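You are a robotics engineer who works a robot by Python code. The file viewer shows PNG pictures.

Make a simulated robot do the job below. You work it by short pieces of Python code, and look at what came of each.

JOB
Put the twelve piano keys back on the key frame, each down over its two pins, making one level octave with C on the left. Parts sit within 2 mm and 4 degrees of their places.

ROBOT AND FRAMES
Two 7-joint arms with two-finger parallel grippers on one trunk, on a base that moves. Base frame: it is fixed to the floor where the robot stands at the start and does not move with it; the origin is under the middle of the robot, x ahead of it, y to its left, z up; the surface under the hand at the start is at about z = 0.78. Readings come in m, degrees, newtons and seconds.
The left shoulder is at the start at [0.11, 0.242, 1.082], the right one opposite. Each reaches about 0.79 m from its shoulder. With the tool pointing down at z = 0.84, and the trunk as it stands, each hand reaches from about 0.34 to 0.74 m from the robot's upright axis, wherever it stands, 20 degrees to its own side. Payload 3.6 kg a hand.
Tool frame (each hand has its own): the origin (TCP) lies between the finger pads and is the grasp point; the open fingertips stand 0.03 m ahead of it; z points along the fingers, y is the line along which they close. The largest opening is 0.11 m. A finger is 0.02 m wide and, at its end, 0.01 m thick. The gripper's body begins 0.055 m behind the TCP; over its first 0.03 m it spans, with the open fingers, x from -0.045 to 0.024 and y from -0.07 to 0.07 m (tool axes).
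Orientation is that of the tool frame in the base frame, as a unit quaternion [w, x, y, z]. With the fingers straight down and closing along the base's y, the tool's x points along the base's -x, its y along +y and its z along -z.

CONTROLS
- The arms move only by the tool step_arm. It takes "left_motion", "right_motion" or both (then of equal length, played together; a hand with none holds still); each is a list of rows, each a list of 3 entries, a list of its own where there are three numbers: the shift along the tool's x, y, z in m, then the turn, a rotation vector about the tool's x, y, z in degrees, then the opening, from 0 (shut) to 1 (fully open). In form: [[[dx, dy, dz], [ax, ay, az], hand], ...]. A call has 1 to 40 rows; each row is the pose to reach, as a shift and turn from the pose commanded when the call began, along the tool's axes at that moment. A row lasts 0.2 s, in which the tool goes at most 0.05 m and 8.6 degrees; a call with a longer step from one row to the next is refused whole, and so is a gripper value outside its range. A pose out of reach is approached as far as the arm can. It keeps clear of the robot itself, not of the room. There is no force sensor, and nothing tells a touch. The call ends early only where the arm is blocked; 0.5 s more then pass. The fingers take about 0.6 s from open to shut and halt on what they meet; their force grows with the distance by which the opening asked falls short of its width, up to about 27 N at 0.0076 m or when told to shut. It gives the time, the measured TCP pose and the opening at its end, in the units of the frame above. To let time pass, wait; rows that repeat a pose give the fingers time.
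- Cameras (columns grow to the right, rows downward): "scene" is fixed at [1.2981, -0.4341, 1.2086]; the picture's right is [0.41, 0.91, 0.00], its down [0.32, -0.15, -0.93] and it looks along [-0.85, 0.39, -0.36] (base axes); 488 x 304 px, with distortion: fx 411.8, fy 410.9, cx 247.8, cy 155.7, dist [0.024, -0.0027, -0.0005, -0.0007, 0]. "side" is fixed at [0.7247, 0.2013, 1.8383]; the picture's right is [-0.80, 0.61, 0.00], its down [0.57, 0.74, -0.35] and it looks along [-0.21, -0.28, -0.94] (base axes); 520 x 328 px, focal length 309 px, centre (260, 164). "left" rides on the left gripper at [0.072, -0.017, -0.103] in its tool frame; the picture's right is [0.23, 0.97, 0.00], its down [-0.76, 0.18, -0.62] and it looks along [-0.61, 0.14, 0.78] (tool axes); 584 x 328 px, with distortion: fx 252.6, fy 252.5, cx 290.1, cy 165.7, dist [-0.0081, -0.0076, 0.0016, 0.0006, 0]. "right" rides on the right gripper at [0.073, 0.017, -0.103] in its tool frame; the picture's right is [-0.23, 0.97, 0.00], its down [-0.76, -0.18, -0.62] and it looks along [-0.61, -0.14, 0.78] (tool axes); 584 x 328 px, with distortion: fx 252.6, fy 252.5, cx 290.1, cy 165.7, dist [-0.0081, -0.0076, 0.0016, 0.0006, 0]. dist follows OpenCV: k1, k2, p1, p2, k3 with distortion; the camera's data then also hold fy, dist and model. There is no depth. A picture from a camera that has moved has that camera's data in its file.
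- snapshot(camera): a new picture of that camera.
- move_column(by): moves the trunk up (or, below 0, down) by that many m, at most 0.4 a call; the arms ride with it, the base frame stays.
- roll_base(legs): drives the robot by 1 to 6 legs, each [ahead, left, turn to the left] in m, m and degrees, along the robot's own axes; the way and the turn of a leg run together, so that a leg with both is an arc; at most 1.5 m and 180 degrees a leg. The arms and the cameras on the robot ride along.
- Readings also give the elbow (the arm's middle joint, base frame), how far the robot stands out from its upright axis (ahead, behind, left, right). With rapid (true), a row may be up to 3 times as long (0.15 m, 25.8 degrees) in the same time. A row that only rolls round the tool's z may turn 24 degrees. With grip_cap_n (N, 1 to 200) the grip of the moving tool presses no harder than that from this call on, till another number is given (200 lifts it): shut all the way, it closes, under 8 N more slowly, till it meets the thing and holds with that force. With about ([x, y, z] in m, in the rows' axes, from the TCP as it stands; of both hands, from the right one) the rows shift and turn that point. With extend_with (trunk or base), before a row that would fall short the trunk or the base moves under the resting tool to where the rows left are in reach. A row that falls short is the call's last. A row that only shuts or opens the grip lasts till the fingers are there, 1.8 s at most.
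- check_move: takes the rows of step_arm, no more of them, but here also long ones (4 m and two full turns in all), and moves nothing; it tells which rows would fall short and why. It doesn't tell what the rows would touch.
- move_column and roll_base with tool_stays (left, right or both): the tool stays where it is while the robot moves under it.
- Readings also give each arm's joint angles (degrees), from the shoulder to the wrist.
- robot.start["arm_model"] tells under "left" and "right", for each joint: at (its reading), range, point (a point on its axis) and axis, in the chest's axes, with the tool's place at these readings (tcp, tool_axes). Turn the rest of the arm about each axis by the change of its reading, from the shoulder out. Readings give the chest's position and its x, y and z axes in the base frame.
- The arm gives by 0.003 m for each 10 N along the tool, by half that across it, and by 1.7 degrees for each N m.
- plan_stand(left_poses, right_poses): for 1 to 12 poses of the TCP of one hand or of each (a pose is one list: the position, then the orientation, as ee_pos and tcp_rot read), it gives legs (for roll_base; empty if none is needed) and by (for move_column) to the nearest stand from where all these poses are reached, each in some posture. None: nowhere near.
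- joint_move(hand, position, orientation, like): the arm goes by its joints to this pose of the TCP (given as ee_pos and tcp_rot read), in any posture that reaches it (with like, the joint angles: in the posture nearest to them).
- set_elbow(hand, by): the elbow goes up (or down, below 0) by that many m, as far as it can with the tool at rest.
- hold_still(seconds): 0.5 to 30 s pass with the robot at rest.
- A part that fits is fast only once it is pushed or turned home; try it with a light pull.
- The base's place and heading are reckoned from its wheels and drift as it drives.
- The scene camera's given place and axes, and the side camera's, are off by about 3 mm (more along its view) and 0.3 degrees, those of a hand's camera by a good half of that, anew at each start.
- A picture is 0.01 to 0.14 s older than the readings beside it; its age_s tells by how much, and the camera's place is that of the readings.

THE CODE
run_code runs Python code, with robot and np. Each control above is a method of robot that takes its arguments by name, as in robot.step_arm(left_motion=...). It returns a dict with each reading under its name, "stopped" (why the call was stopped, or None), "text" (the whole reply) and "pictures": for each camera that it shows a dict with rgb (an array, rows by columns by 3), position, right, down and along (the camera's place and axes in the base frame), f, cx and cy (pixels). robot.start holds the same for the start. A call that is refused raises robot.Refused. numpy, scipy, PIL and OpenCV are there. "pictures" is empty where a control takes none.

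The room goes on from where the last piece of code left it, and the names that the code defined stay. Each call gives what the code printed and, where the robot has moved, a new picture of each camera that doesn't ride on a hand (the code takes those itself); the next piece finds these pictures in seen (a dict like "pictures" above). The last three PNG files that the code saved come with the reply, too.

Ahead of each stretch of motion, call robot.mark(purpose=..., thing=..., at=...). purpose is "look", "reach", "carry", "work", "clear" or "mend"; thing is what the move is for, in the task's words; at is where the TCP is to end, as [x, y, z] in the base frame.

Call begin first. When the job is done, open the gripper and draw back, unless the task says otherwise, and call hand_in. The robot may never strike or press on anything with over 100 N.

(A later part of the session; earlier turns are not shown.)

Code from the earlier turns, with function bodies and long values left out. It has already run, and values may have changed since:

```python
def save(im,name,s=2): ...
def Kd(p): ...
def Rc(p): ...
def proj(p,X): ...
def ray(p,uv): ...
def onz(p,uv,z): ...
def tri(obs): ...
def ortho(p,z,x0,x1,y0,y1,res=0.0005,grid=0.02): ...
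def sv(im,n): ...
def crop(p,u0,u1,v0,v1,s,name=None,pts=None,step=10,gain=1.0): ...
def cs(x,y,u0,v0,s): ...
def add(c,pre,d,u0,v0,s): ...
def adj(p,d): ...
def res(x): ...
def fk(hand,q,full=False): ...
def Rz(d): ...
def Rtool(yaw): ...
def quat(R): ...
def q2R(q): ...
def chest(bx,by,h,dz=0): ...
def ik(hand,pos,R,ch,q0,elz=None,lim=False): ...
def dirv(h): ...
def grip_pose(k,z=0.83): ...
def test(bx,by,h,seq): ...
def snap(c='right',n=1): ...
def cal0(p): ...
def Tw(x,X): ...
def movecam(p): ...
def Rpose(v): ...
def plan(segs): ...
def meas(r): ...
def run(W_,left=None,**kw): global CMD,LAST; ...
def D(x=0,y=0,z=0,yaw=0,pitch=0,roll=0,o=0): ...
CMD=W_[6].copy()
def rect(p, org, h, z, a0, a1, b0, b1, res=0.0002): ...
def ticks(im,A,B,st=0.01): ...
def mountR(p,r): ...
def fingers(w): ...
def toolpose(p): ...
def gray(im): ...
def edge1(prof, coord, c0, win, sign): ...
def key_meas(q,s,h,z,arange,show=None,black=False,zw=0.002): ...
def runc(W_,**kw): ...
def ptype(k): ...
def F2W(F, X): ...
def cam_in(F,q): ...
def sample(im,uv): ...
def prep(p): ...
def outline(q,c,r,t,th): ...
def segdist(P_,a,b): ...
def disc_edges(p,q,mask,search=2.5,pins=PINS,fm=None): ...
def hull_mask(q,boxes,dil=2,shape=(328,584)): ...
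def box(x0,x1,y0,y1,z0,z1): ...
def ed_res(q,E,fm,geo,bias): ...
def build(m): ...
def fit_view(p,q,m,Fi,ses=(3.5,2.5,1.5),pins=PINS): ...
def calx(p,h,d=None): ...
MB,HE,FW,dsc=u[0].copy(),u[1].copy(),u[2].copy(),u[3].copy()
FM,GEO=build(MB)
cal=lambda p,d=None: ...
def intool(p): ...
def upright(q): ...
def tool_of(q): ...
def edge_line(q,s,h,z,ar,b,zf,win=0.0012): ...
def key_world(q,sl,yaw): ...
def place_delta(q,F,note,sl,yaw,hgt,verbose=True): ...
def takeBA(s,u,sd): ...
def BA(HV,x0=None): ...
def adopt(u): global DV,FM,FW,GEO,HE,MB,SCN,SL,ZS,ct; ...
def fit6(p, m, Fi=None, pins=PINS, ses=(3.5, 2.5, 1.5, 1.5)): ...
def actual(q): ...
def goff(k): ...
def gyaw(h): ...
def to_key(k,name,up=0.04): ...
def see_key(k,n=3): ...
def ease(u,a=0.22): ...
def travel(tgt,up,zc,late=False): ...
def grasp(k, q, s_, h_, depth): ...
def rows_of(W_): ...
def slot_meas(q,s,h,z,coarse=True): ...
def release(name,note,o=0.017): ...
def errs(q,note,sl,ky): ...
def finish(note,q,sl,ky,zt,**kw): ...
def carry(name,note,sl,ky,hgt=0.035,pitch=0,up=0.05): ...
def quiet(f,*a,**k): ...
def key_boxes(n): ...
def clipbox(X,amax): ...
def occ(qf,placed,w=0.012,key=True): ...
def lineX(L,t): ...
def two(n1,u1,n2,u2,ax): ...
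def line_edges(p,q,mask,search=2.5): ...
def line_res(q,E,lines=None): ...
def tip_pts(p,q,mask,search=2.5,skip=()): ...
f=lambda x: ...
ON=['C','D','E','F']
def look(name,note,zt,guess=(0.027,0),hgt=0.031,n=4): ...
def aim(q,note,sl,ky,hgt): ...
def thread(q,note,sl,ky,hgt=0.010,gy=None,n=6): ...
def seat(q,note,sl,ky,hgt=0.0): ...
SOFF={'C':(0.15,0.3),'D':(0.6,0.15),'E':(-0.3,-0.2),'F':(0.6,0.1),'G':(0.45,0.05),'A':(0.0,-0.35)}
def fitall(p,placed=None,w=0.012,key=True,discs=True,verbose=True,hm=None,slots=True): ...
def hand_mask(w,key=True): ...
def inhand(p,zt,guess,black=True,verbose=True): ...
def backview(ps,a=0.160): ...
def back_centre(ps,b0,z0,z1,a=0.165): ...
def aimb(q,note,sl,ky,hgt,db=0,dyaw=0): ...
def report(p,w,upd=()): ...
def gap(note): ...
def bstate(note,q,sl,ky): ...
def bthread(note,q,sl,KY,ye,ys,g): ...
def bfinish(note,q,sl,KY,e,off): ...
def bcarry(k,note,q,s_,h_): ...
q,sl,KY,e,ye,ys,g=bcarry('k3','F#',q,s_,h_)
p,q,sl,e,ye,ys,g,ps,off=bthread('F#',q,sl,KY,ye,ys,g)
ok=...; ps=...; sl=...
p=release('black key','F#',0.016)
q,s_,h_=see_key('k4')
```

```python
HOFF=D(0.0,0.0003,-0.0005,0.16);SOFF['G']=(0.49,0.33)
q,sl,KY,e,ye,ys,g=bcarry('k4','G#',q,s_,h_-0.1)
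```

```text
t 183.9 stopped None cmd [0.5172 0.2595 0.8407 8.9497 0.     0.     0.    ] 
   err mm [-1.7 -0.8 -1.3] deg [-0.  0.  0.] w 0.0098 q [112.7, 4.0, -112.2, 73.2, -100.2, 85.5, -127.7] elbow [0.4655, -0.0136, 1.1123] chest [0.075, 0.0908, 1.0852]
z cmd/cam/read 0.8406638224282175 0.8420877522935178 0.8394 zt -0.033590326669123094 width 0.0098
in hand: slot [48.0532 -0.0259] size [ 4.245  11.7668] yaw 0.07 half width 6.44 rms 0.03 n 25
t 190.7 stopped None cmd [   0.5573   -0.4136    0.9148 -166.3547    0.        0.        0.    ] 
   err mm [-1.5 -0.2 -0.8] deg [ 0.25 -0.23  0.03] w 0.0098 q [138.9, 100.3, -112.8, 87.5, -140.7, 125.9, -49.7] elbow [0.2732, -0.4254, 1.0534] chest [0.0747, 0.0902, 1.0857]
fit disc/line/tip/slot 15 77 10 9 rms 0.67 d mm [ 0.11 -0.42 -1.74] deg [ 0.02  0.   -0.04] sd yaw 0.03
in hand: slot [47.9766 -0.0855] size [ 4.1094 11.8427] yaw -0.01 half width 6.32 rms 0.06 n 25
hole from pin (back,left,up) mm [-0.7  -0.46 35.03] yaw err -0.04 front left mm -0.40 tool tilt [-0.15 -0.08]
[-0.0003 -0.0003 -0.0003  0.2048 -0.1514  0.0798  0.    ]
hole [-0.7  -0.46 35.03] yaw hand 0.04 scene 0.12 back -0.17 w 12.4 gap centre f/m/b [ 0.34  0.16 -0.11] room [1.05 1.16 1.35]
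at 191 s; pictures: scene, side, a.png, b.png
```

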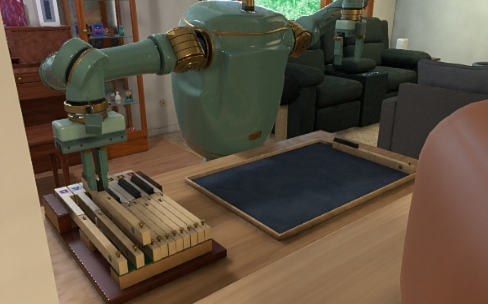

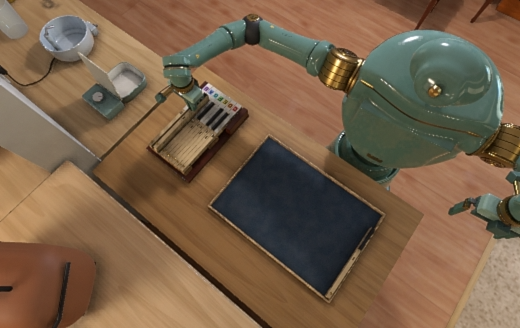

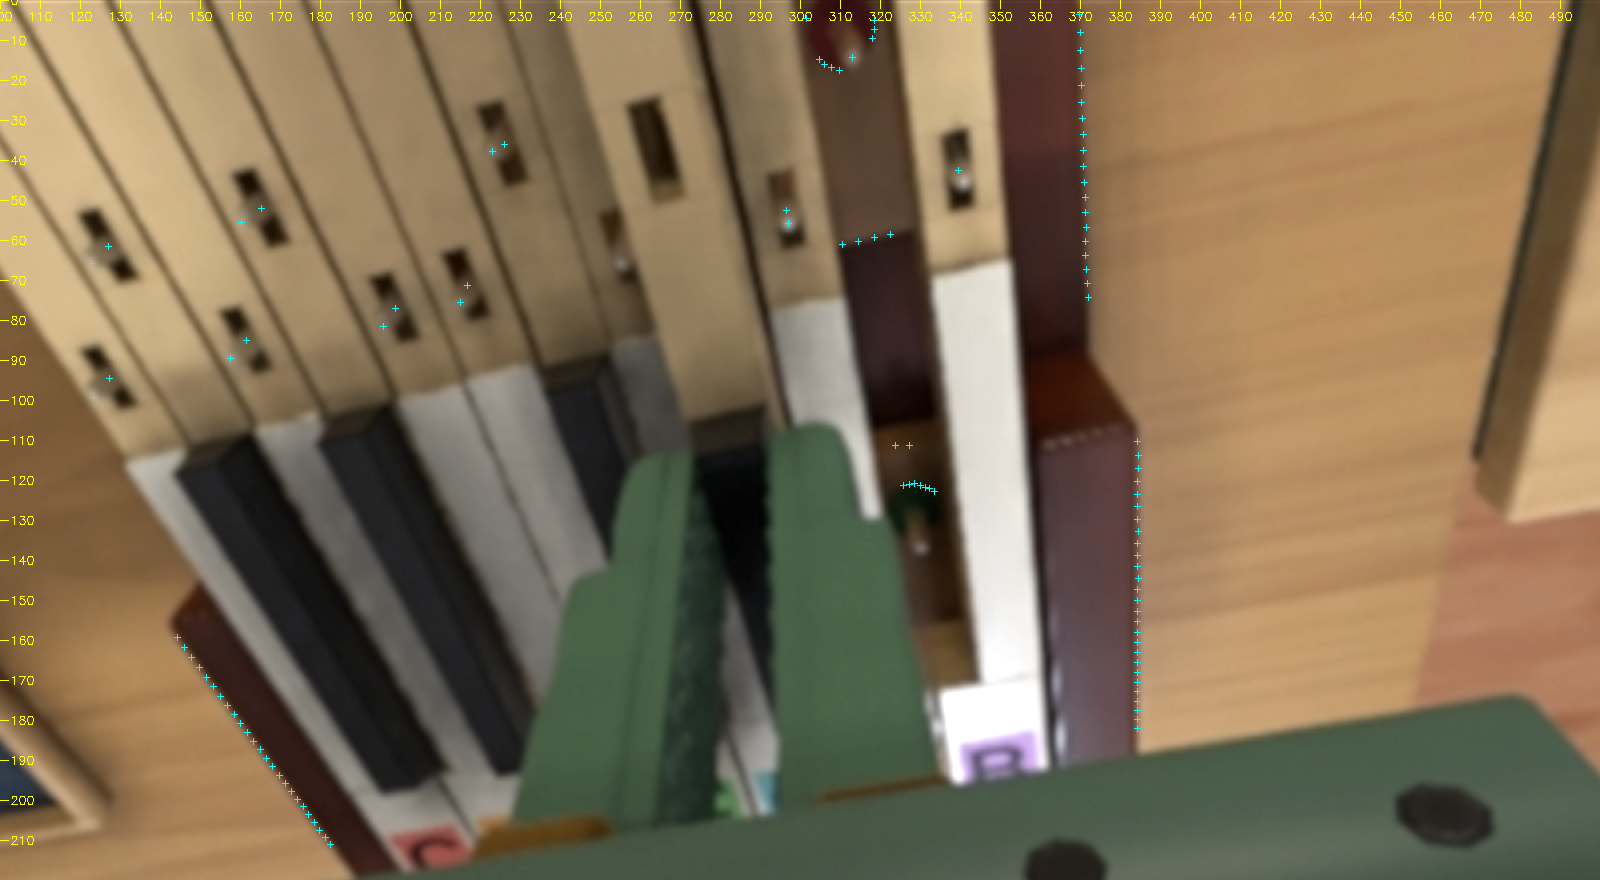

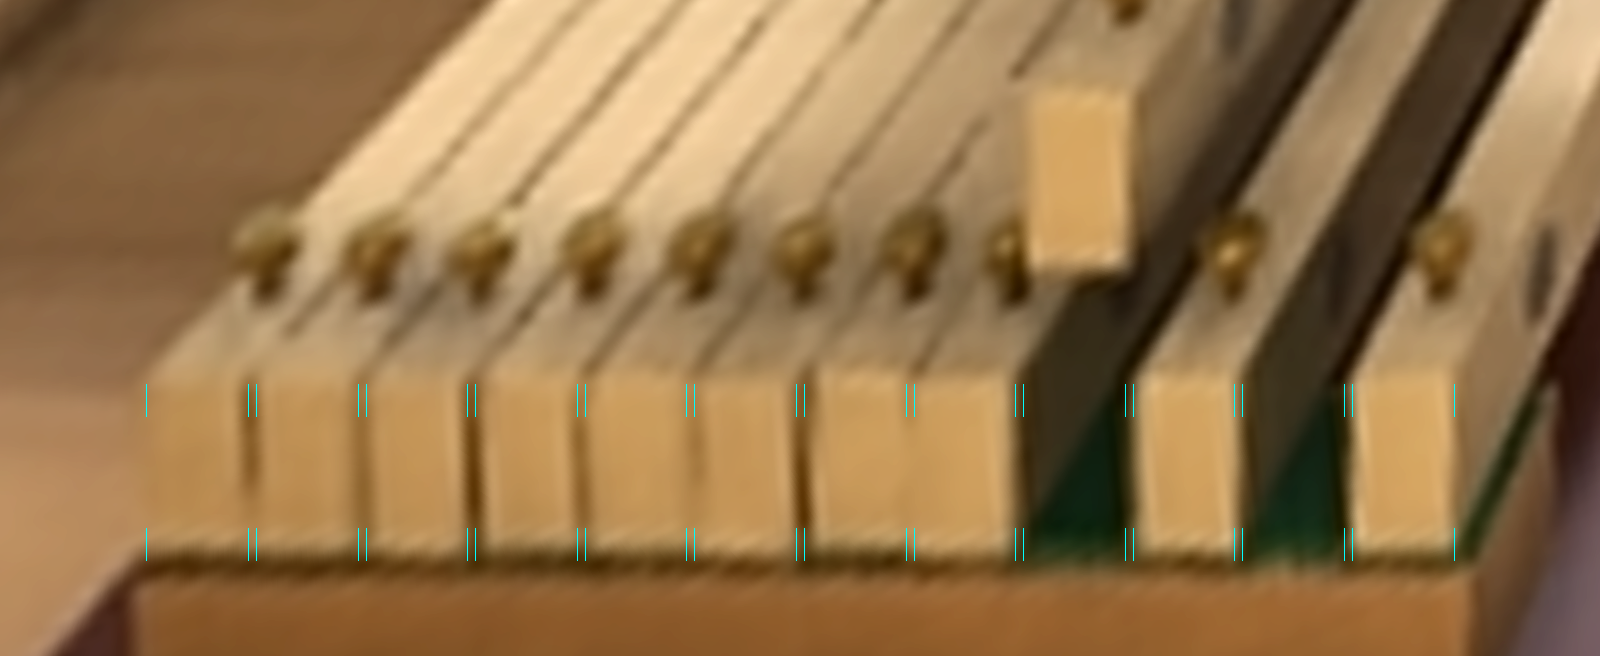

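```python
p,q,sl,e,ye,ys,g,ps,off=bthread('G#',q,sl,KY,ye,ys,g)
ok=False
if np.all(np.abs(off)<np.array(g[3])-0.0002) and abs(e[0])<0.001:
    p,q,sl,ps,ok=bfinish('G#',q,sl,KY,e,off)
print(ok)
crop(p,60,460,0,220,4,'a.png',gain=1.3);sv(backview(ps,0.165),'b.png')
```

```text
t 191.7 stopped None cmd [   0.5577   -0.4129    0.9066 -166.4862    0.        0.        0.    ] 
   err mm [-1.1  0.9  0.8] deg [ 0.38 -0.21  0.14] w 0.0098 q [138.8, 100.4, -114.1, 87.7, -139.3, 123.6, -48.1] elbow [0.2702, -0.4226, 1.0551] chest [0.0747, 0.0902, 1.0857]
fit disc/line/tip/slot 18 69 10 9 rms 0.67 d mm [ 0.04  0.27 -0.83] deg [ 0.04  0.02 -0.01] sd yaw 0.03
in hand: slot [47.9794 -0.0843] size [ 4.1121 11.8187] yaw -0.03 half width 6.31 rms 0.06 n 25
hole from pin (back,left,up) mm [-0.11  1.   26.82] yaw err -0.04 front left mm 1.07 tool tilt [-0.17 -0.07]
[-0.0005  0.0006 -0.0004  0.3515 -0.1696  0.0721  0.    ]
hole [-0.11  1.   26.82] yaw hand 0.06 scene 0.07 back 1.17 w 12.8 gap centre f/m/b [ 0.34  0.16 -0.11] room [1.05 1.16 1.35]
off gap centre f/m/b mm [0.52 0.83 1.26]
False
at 192 s; pictures: scene, side, a.png, b.png
```

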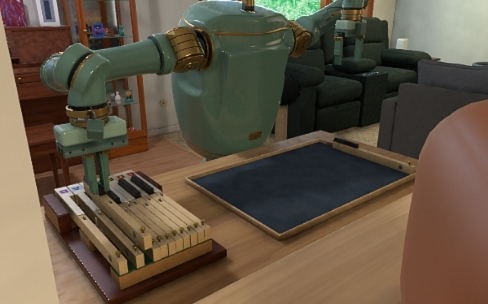

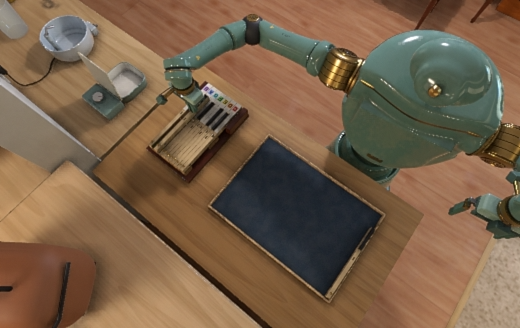

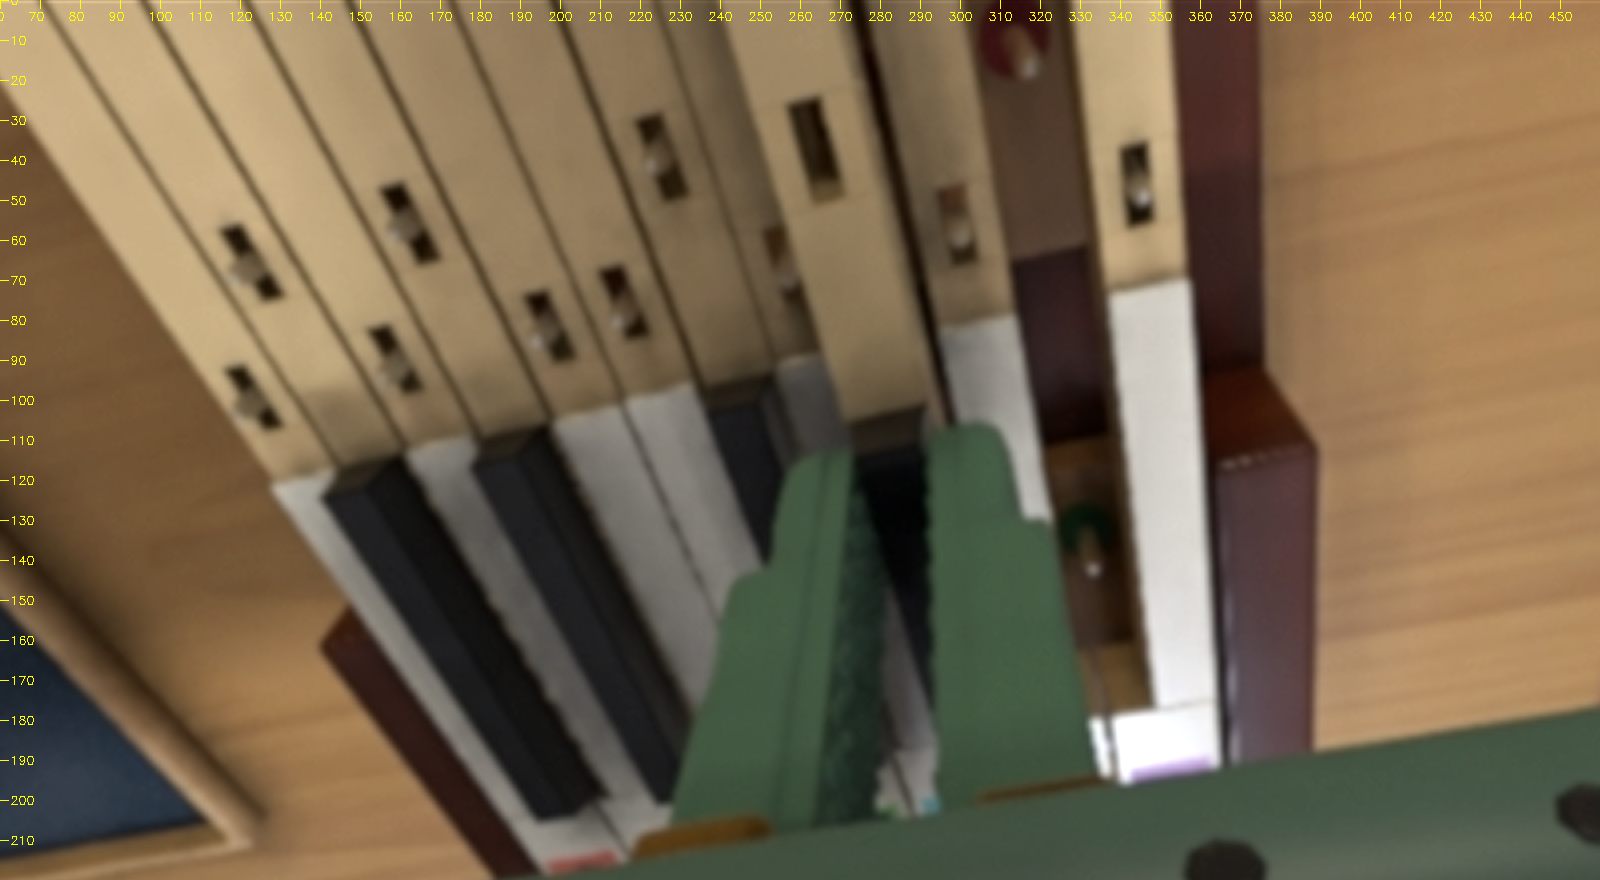

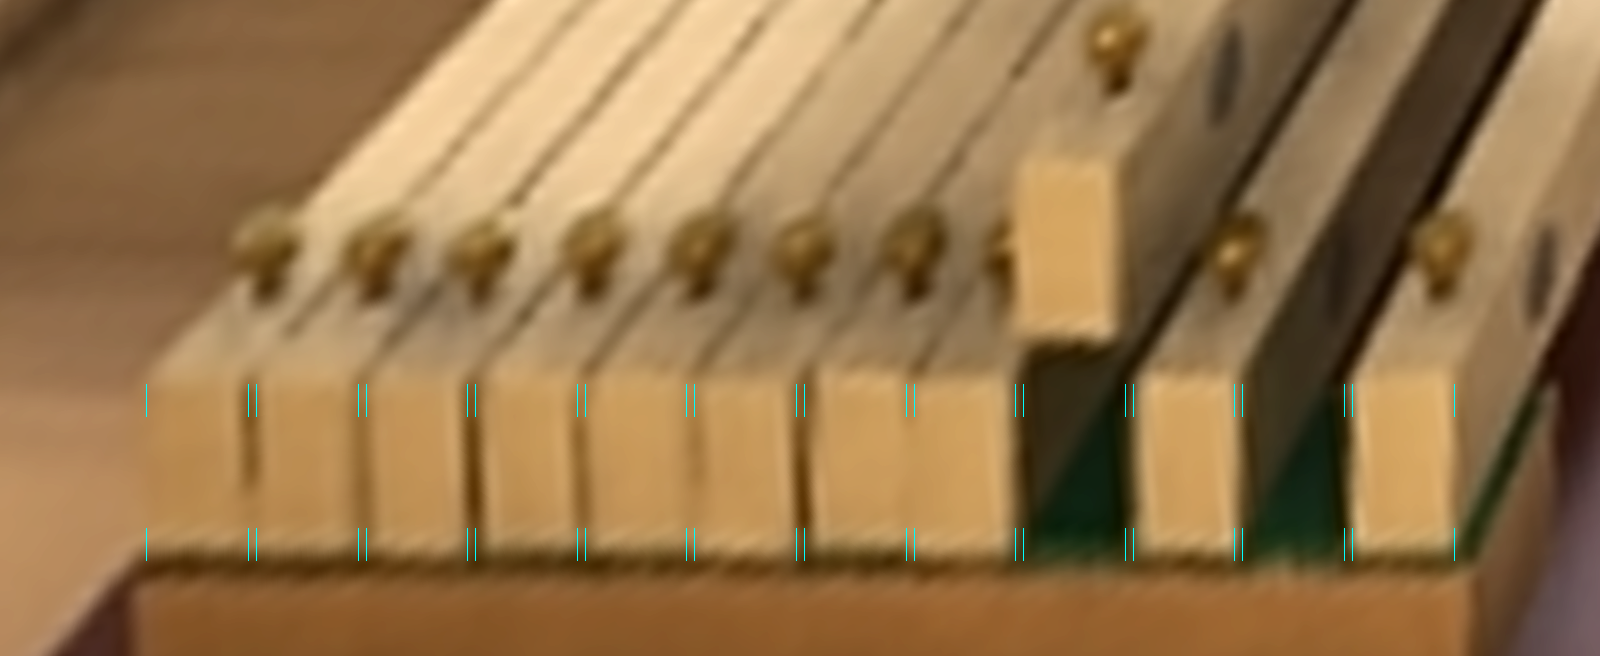

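```python
off2=off.copy();off2[1]=0.00095
p,q,sl,ps,ok=bfinish('G#',q,sl,KY,e,off2);print(ok)
crop(p,60,460,0,220,4,'a.png',gain=1.3);sv(backview(ps,0.165),'b.png')
```

```text
t 192.9 stopped None cmd [   0.5579   -0.4134    0.8978 -166.5411    0.        0.        0.    ] 
   err mm [-1.7  0.6  0.8] deg [-0.02  0.1  -0.13] w 0.0098 q [138.7, 101.0, -115.4, 88.0, -138.1, 121.1, -46.2] elbow [0.2697, -0.4263, 1.0499] chest [0.0748, 0.0903, 1.0857]
fit disc/line/tip/slot 20 62 10 9 rms 0.57 d mm [ 0.05  0.06 -1.55] deg [0.08 0.05 0.14] sd yaw 0.03
in hand: slot [47.9766 -0.1201] size [ 4.1793 11.8061] yaw -0.02 half width 6.36 rms 0.05 n 25
hole from pin (back,left,up) mm [-0.17 -0.51 18.33] yaw err -0.43 front left mm 0.24 tool tilt [0.05 0.08]
[-0.0007  0.0001 -0.0002  0.0005  0.0462 -0.0765  0.    ]
t 194.2 stopped None cmd [   0.5578   -0.4132    0.8798 -166.3228    0.        0.        0.    ] 
   err mm [-0.3  0.8 -0.2] deg [ 0.22 -0.03 -0.23] w 0.0098 q [138.3, 101.0, -118.3, 87.8, -135.3, 116.4, -43.9] elbow [0.2689, -0.4267, 1.0524] chest [0.0748, 0.0902, 1.0857]
fit disc/line/tip/slot 31 53 11 10 rms 0.73 d mm [-0.39  0.11 -0.27] deg [ 0.09 -0.01  0.02] sd yaw 0.03
in hand: slot [48.0177 -0.1192] size [ 4.4102 11.7119] yaw 0.14 half width 6.29 rms 0.20 n 25
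hole from pin (back,left,up) mm [0.52 0.19 0.5 ] yaw err 0.17 front left mm -0.11 tool tilt [-0.07  0.2 ]
[ 0.0001  0.0005  0.0001  0.2267 -0.0688 -0.2036  0.    ]
True
at 194 s; pictures: scene, side, a.png, b.png
```

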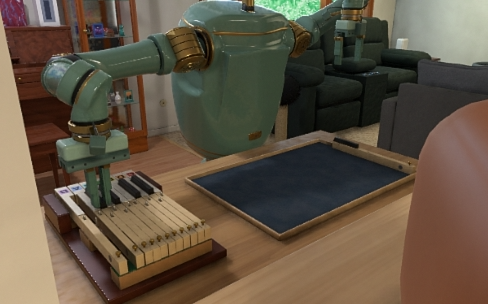

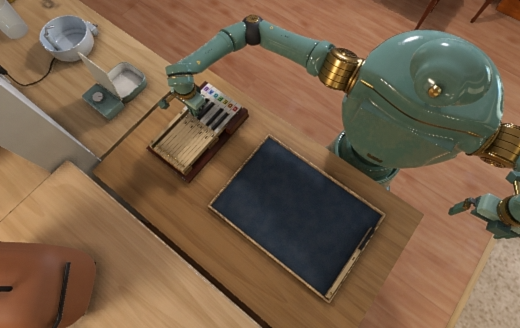

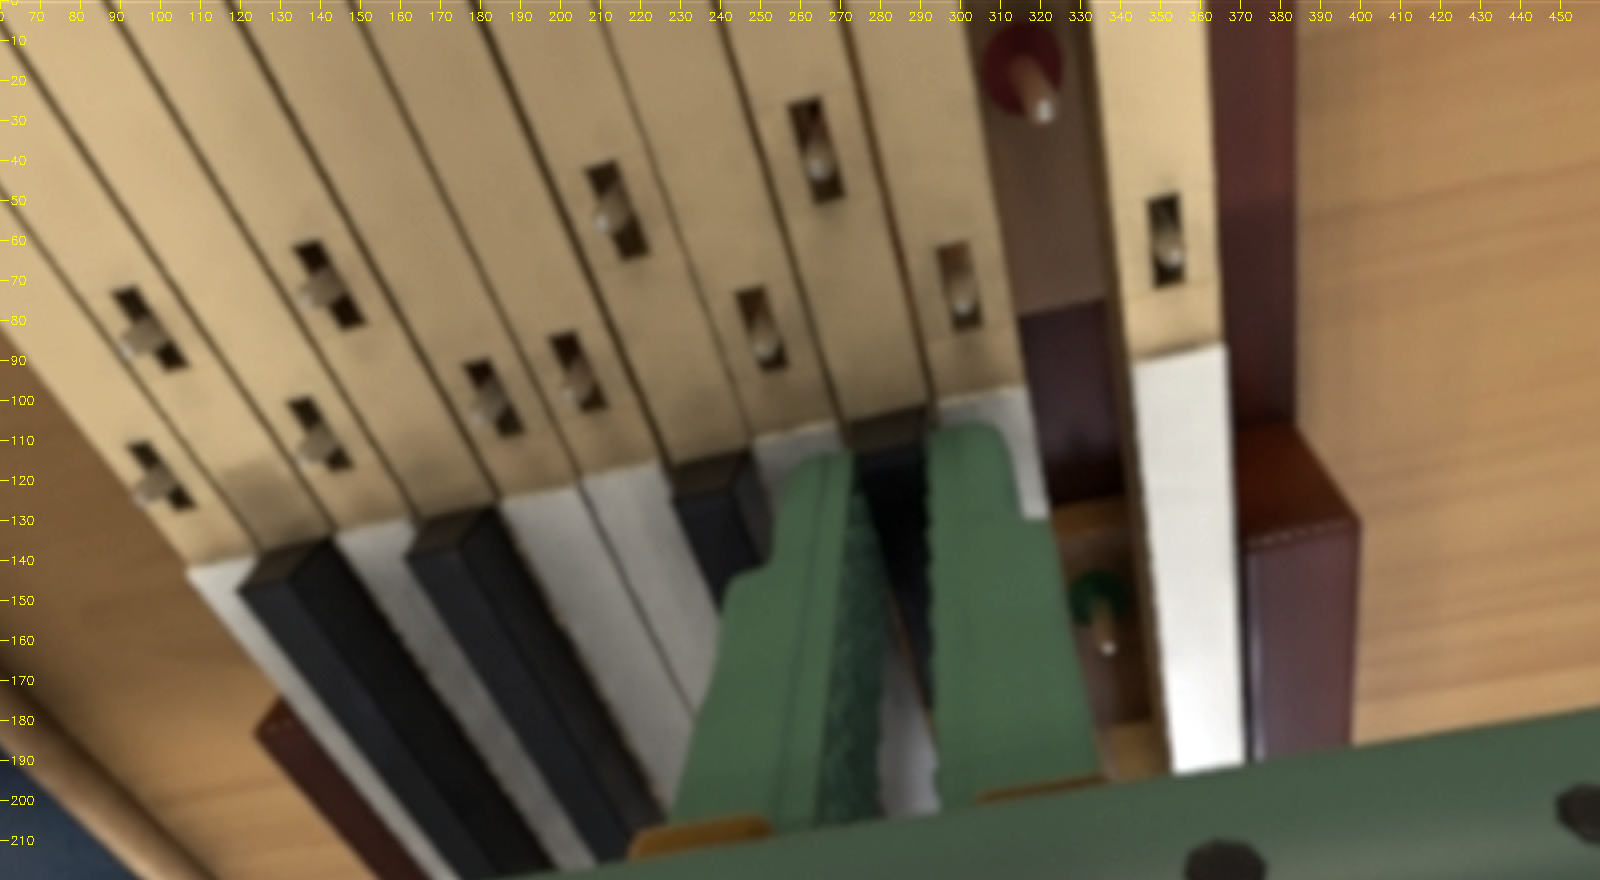

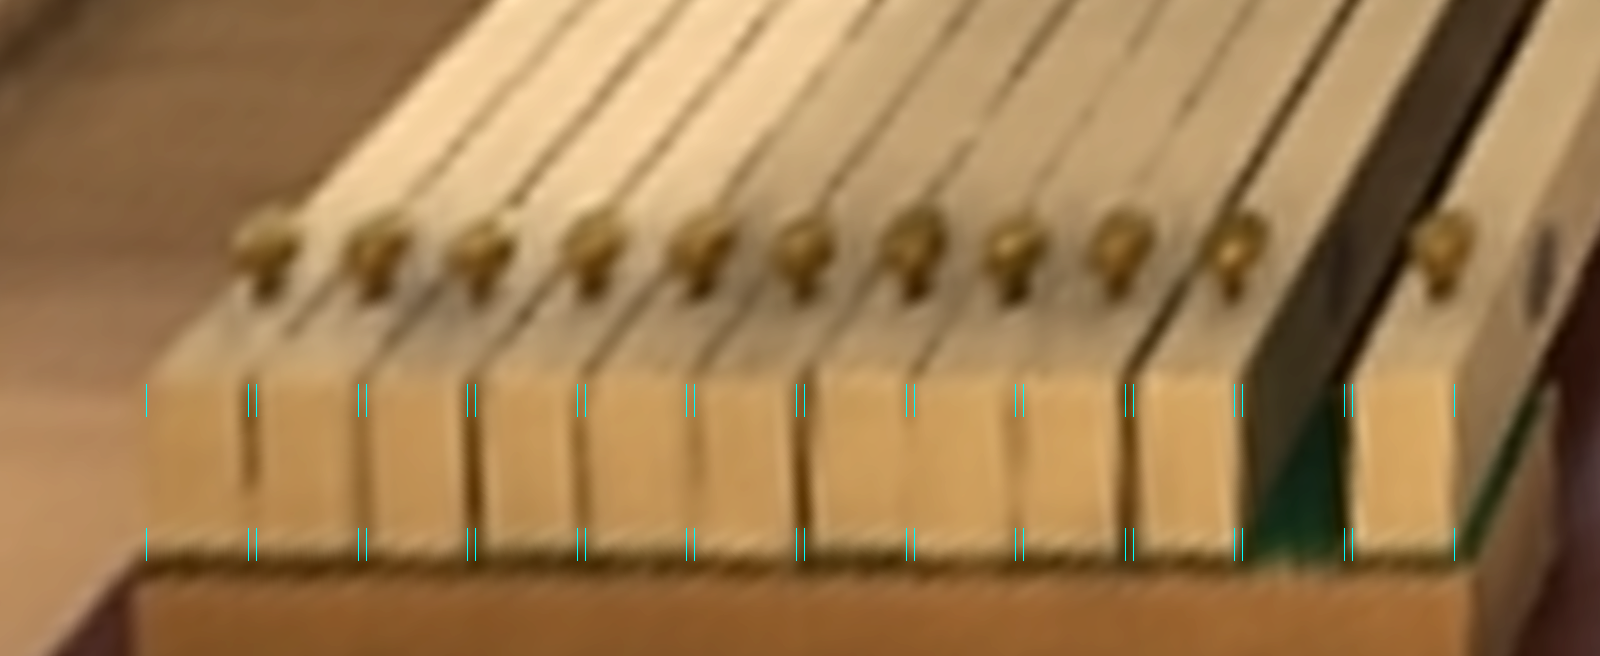

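```python
p=release('black key','G#',0.016);ON.append('G#');report(p,0.016,['G#','A','B'])
r=to_key('k5','black key',0.035)
q,s_,h_=see_key('k5')
```

```text
t 194.7 stopped None cmd [   0.5578   -0.4132    0.8798 -166.3228    0.        0.        0.016 ] 
   err mm [ 0.1 -0.6 -0.4] deg [ 0.22 -0.13 -0.1 ] w 0.0156 q [138.3, 101.0, -118.3, 87.6, -135.2, 116.3, -44.0] elbow [0.2689, -0.4267, 1.0524] chest [0.0747, 0.0903, 1.0857]
slots from pins {'C': [0.22, 0.33], 'D': [0.58, 0.17], 'E': [-0.26, -0.1], 'F': [0.63, 0.1], 'G': [0.47, 0.34], 'A': [-0.01, 0.05], 'B': [-0.29, -0.05], 'C#': [0.28, 0.33], 'D#': [-0.27, 0.04], 'F#': [-0.51, -0.3], 'G#': [0.47, 0.32]}
t 200.7 stopped None cmd [   0.405     0.3057    0.872  -167.1398    0.        0.        0.02  ] 
   err mm [ 0.3 -0.4 -1. ] deg [-0.   -0.13 -0.1 ] w 0.0206 q [113.2, -4.0, -103.5, 81.9, -107.0, 92.6, 64.1] elbow [0.4456, 0.0262, 1.1178] chest [0.0751, 0.0908, 1.0849]
slot [0.4516 0.3163] size 4.10 x 11.57 stick width 13.65 centre off -0.41 h 13.25 rms 0.06 n 14
vs earlier [-1.3 -0.3] 0.39
at 201 s; pictures: scene, side, a.png
```

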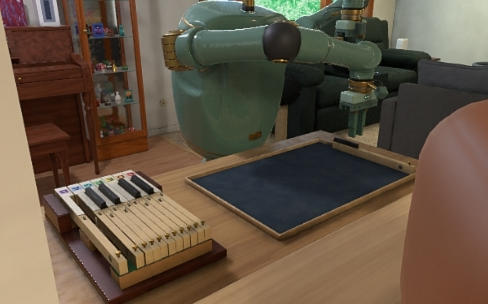

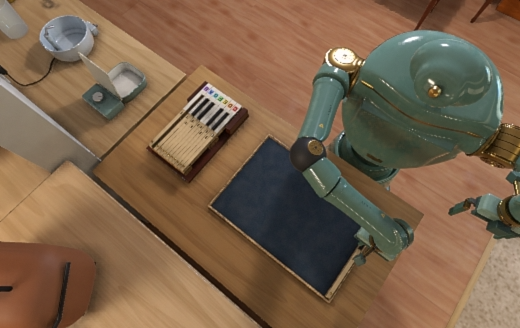

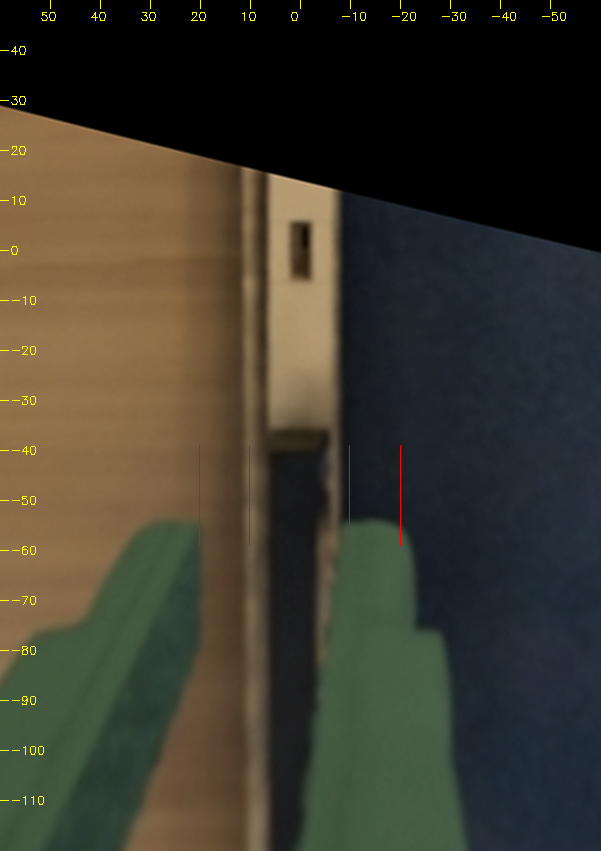

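```python
HOFF=D(-0.0003,0.0004,-0.0004,0.18)
zt,sl,ky,r=grasp('k5',q,s_,h_,0.0332)
assert 0.008<r['right_width']<0.011 and abs(sl[1])<0.001
KY=ky
carry('black key','A#',sl,KY,0.036,2.0)
def bstate(note,q,sl,ky):
    e,ye=errs(q,note,sl,ky);ps=snap('scene',8);t=np.radians(CMD[4])
    bc,wd=back_centre(ps,FM['b'+note][1],e[2]+0.145*t+0.005,e[2]+0.145*t+0.017,0.165+e[0]-0.011*t)
    ys=np.degrees((bc-e[1])/0.145);g=gap(note)
    print('hole',np.round(e*1e3,2),'yaw hand %.2f scene %.2f'%(ye,ys),'back %.2f w %.1f'%(bc*1e3,wd*1e3),'gap centre f/m/b',np.round(np.array(g[:3])*1e3,2),'room',np.round(np.array(g[3])*1e3,2))
    return e,ye,ys,g,ps
p,q,E,sl,ky,d=look('pA#1','A#',zt,sl[:2]);print(actual(q)-CMD)
e,ye,ys,g,ps=bstate('A#',q,sl,KY)
crop(p,40,440,0,220,4,'a.png',pts=[e[2] for e in E],gain=1.3);sv(backview(ps,0.165),'b.png')
```

```text
t 202.5 stopped None cmd [   0.404     0.3044    0.8404 -166.6142    0.        0.        0.    ] 
   err mm [-1.  -0.9 -1.5] deg [ 0.05 -0.14 -0.21] w 0.01 q [109.9, -4.2, -105.4, 82.0, -108.9, 89.8, 65.5] elbow [0.4503, 0.0252, 1.1001] chest [0.0751, 0.0908, 1.0849]
z cmd/cam/read 0.840372805367228 0.8398562236917118 0.8389 zt -0.03258281144819131 width 0.01
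in hand: slot [50.1129 -0.1953] size [ 4.1642 11.8078] yaw 0.11 half width 6.38 rms 0.02 n 24
t 208.8 stopped None cmd [   0.5603   -0.441     0.9129 -166.4187    2.        0.        0.    ] 
   err mm [0.4 0.7 0.6] deg [-0.03 -0.15  0.01] w 0.01 q [132.8, 100.6, -106.9, 82.7, -137.7, 121.5, -52.3] elbow [0.2712, -0.4289, 1.0567] chest [0.0766, 0.0886, 1.0824]
fit disc/line/tip/slot 0 69 9 10 rms 0.65 d mm [ 0.18  0.94 -1.54] deg [ 0.05 -0.01 -0.07] sd yaw 0.04
in hand: slot [50.2228 -0.2091] size [ 4.0792 11.8652] yaw -0.06 half width 6.28 rms 0.05 n 23
hole from pin (back,left,up) mm [ 0.14 -0.09 35.16] yaw err -0.35 front left mm 0.52 tool tilt [ 1.85 -0.17]
[-0.0001  0.0004 -0.0011  0.0035 -0.1508  0.1694  0.    ]
hole [ 0.14 -0.09 35.16] yaw hand -0.18 scene -0.16 back -0.51 w 12.4 gap centre f/m/b [ 0.05  0.   -0.08] room [1.32 1.05 0.63]
at 209 s; pictures: scene, side, a.png, b.png
```

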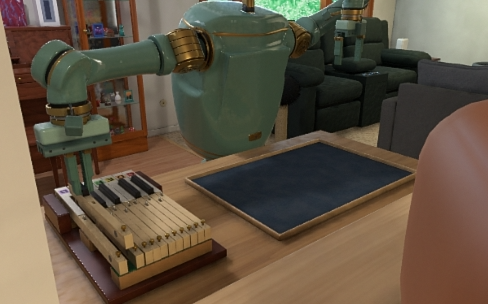

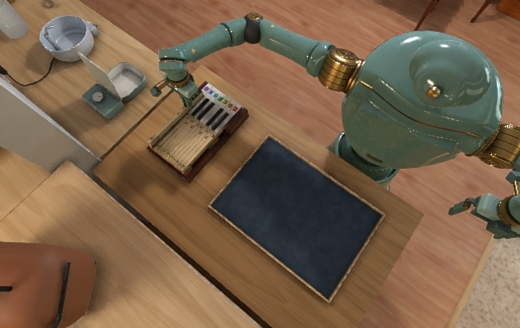

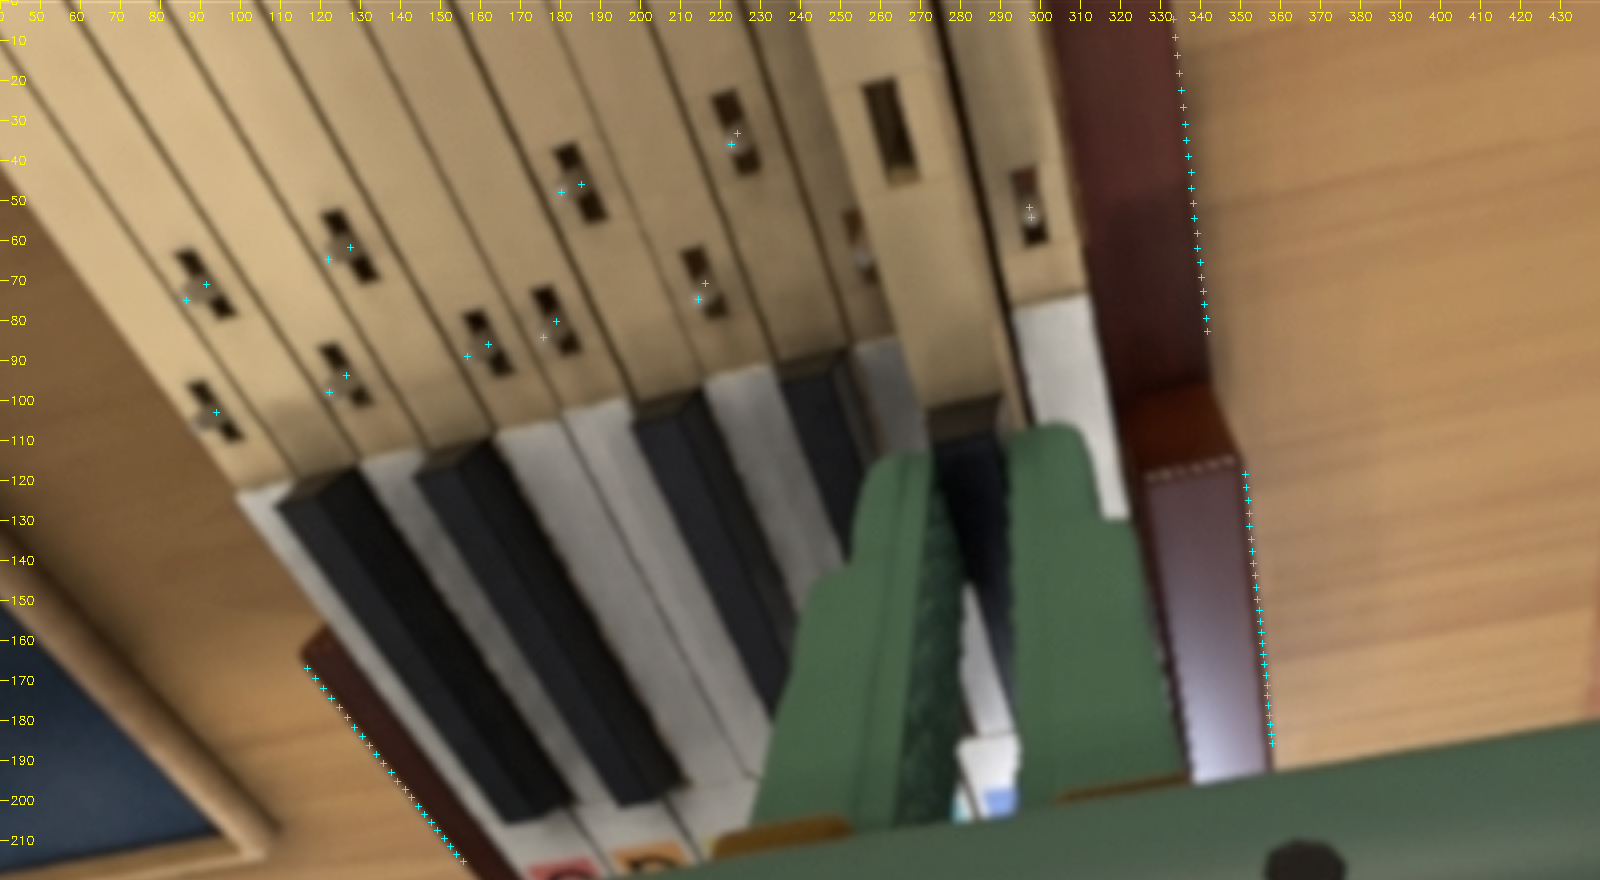

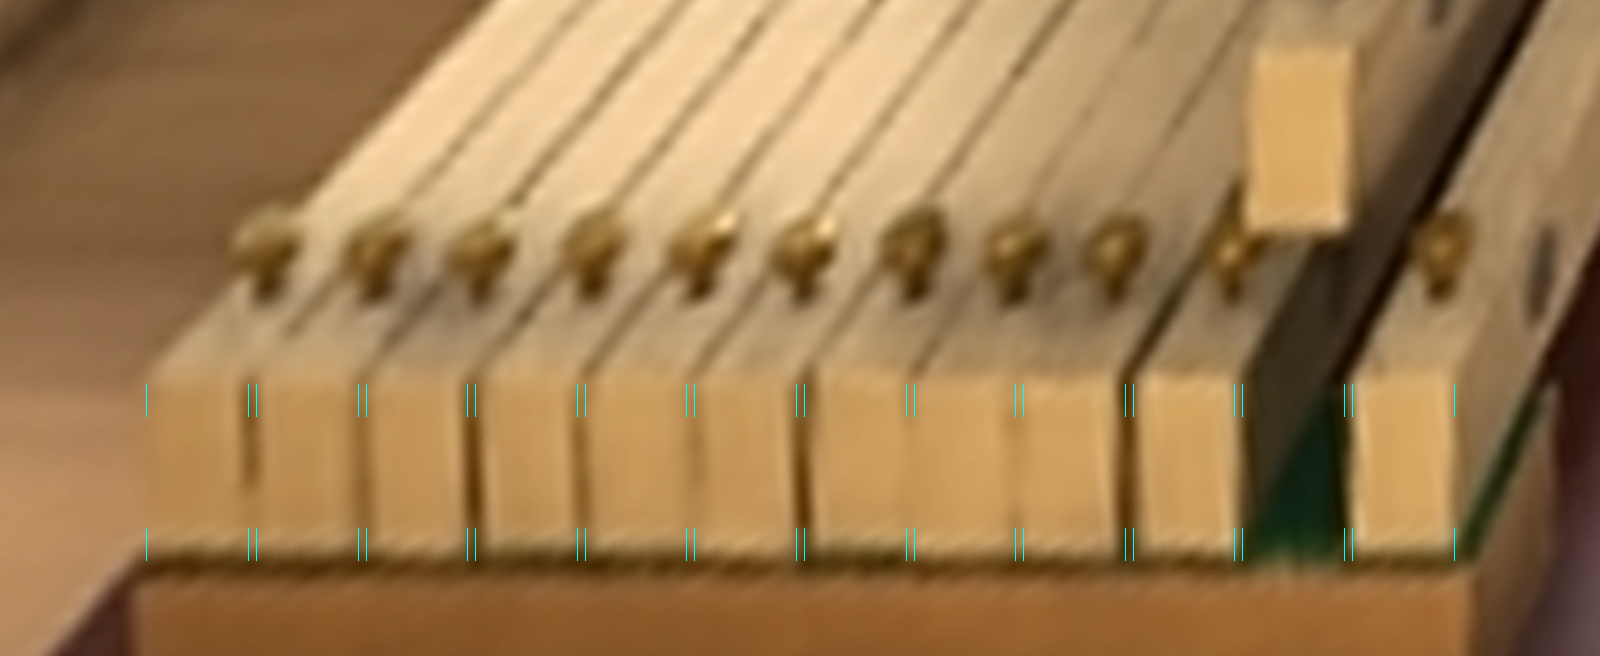

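```python
sl0=sl.copy();dy=0.07
d=D(z=0.0215-e[2],yaw=dy);d[:3]+=dirv(FW[3]+90)*(-np.radians(dy)*sl[0]+0.00005)
r=runc(plan([(0,1.2,d*[1,1,0,1,1,1,1]),(0,4,d*[0,0,1,0,0,0,0])]))
p,q,E,sl,ky,d=look('pA#2','A#',zt,sl[:2]);print(actual(q)-CMD)
e,ye,ys,g,ps=bstate('A#',q,sl,KY)
crop(p,40,440,0,220,4,'a.png',gain=1.3);sv(backview(ps,0.165),'b.png')
```

```text
t 209.9 stopped None cmd [   0.5603   -0.441     0.8993 -166.3487    2.        0.        0.    ] 
   err mm [-1.   0.1 -0.7] deg [ 0.01 -0.14  0.12] w 0.01 q [136.3, 101.3, -111.6, 82.8, -137.1, 119.3, -51.3] elbow [0.2685, -0.4283, 1.0535] chest [0.077, 0.0907, 1.0824]
fit disc/line/tip/slot 0 61 11 10 rms 0.58 d mm [-0.22 -0.55 -1.76] deg [-0.   -0.06 -0.03] sd yaw 0.04
in hand: slot [50.2017 -0.2267] size [ 4.1152 11.8209] yaw -0.02 half width 6.33 rms 0.04 n 23
hole from pin (back,left,up) mm [-0.18 -0.42 21.31] yaw err -0.17 front left mm -0.13 tool tilt [ 1.85 -0.18]
[-0.0003 -0.0001 -0.0013  0.0778 -0.1477  0.1818  0.    ]
hole [-0.18 -0.42 21.31] yaw hand -0.03 scene -0.08 back -0.62 w 12.7 gap centre f/m/b [ 0.05  0.   -0.08] room [1.32 1.05 0.63]
at 210 s; pictures: scene, side, a.png, b.png
```

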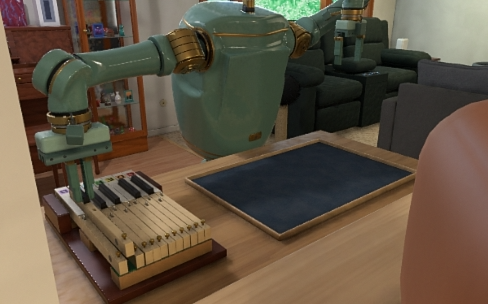

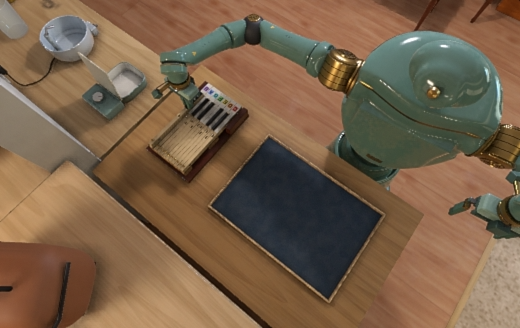

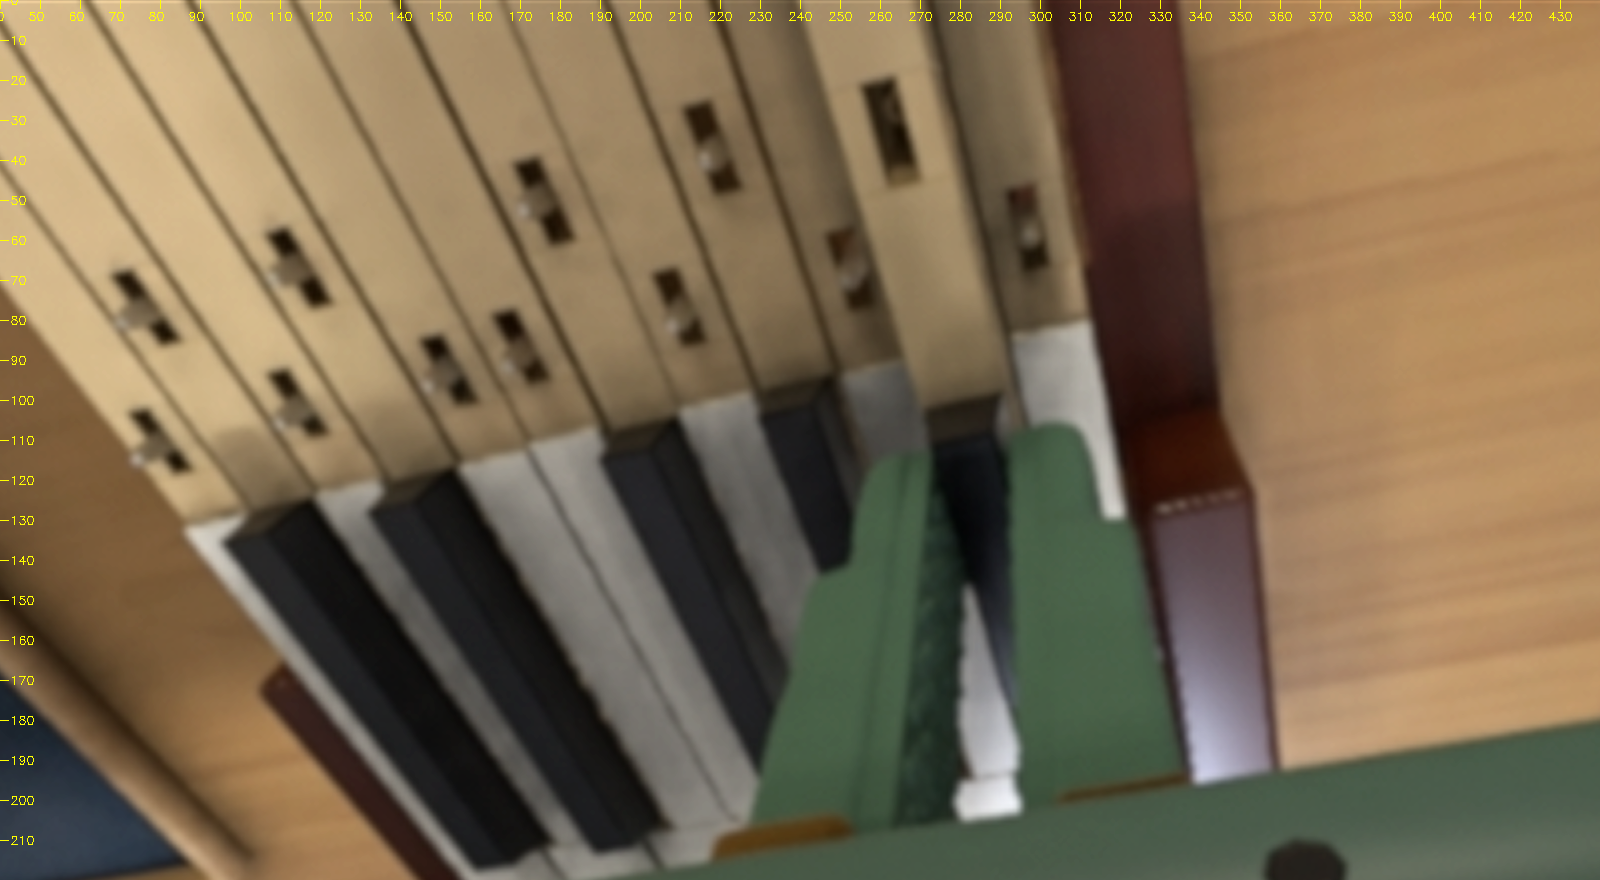

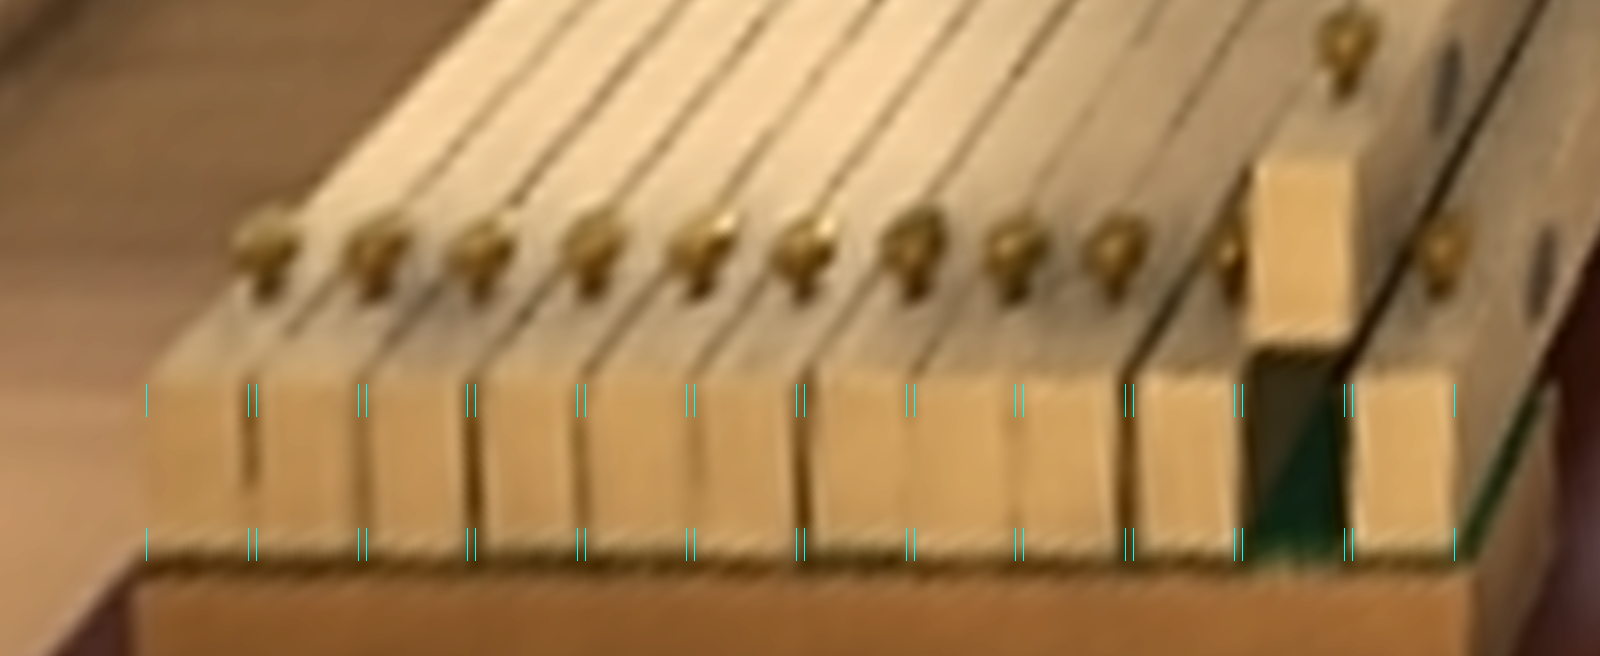

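```python
d=D(z=0.013-e[2]);d[:3]+=dirv(FW[3]+90)*0.00028
r=runc(plan([(0,1.2,d*[1,1,0,1,1,1,1]),(0.5,4,d*[0,0,1,0,0,0,0])]))
p,q,E,sl,ky,d=look('pA#3','A#',zt,sl[:2]);print(actual(q)-CMD)
e,ye=errs(q,'A#',sl,KY);ps=snap('scene',6)
crop(p,40,440,0,220,4,'a.png',gain=1.3);sv(backview(ps,0.165),'b.png')
```

```text
t 211.2 stopped None cmd [   0.5602   -0.4408    0.891  -166.3487    2.        0.        0.    ] 
   err mm [-0.3  1.1  0.7] deg [-0.1  -0.15  0.01] w 0.01 q [136.2, 101.5, -112.8, 83.0, -135.9, 117.4, -50.0] elbow [0.2669, -0.4283, 1.0495] chest [0.077, 0.0907, 1.0824]
fit disc/line/tip/slot 0 56 11 10 rms 0.75 d mm [ 0.17  0.9  -0.1 ] deg [-0.1  -0.11  0.04] sd yaw 0.04
in hand: slot [50.2225 -0.2516] size [ 4.1159 11.829 ] yaw -0.06 half width 6.32 rms 0.04 n 23
hole from pin (back,left,up) mm [ 0.16 -0.04 14.49] yaw err -0.31 front left mm 0.50 tool tilt [ 1.95 -0.13]
[-0.0001  0.0002  0.0001 -0.0249 -0.0495  0.1282  0.    ]
at 211 s; pictures: scene, side, a.png, b.png
```

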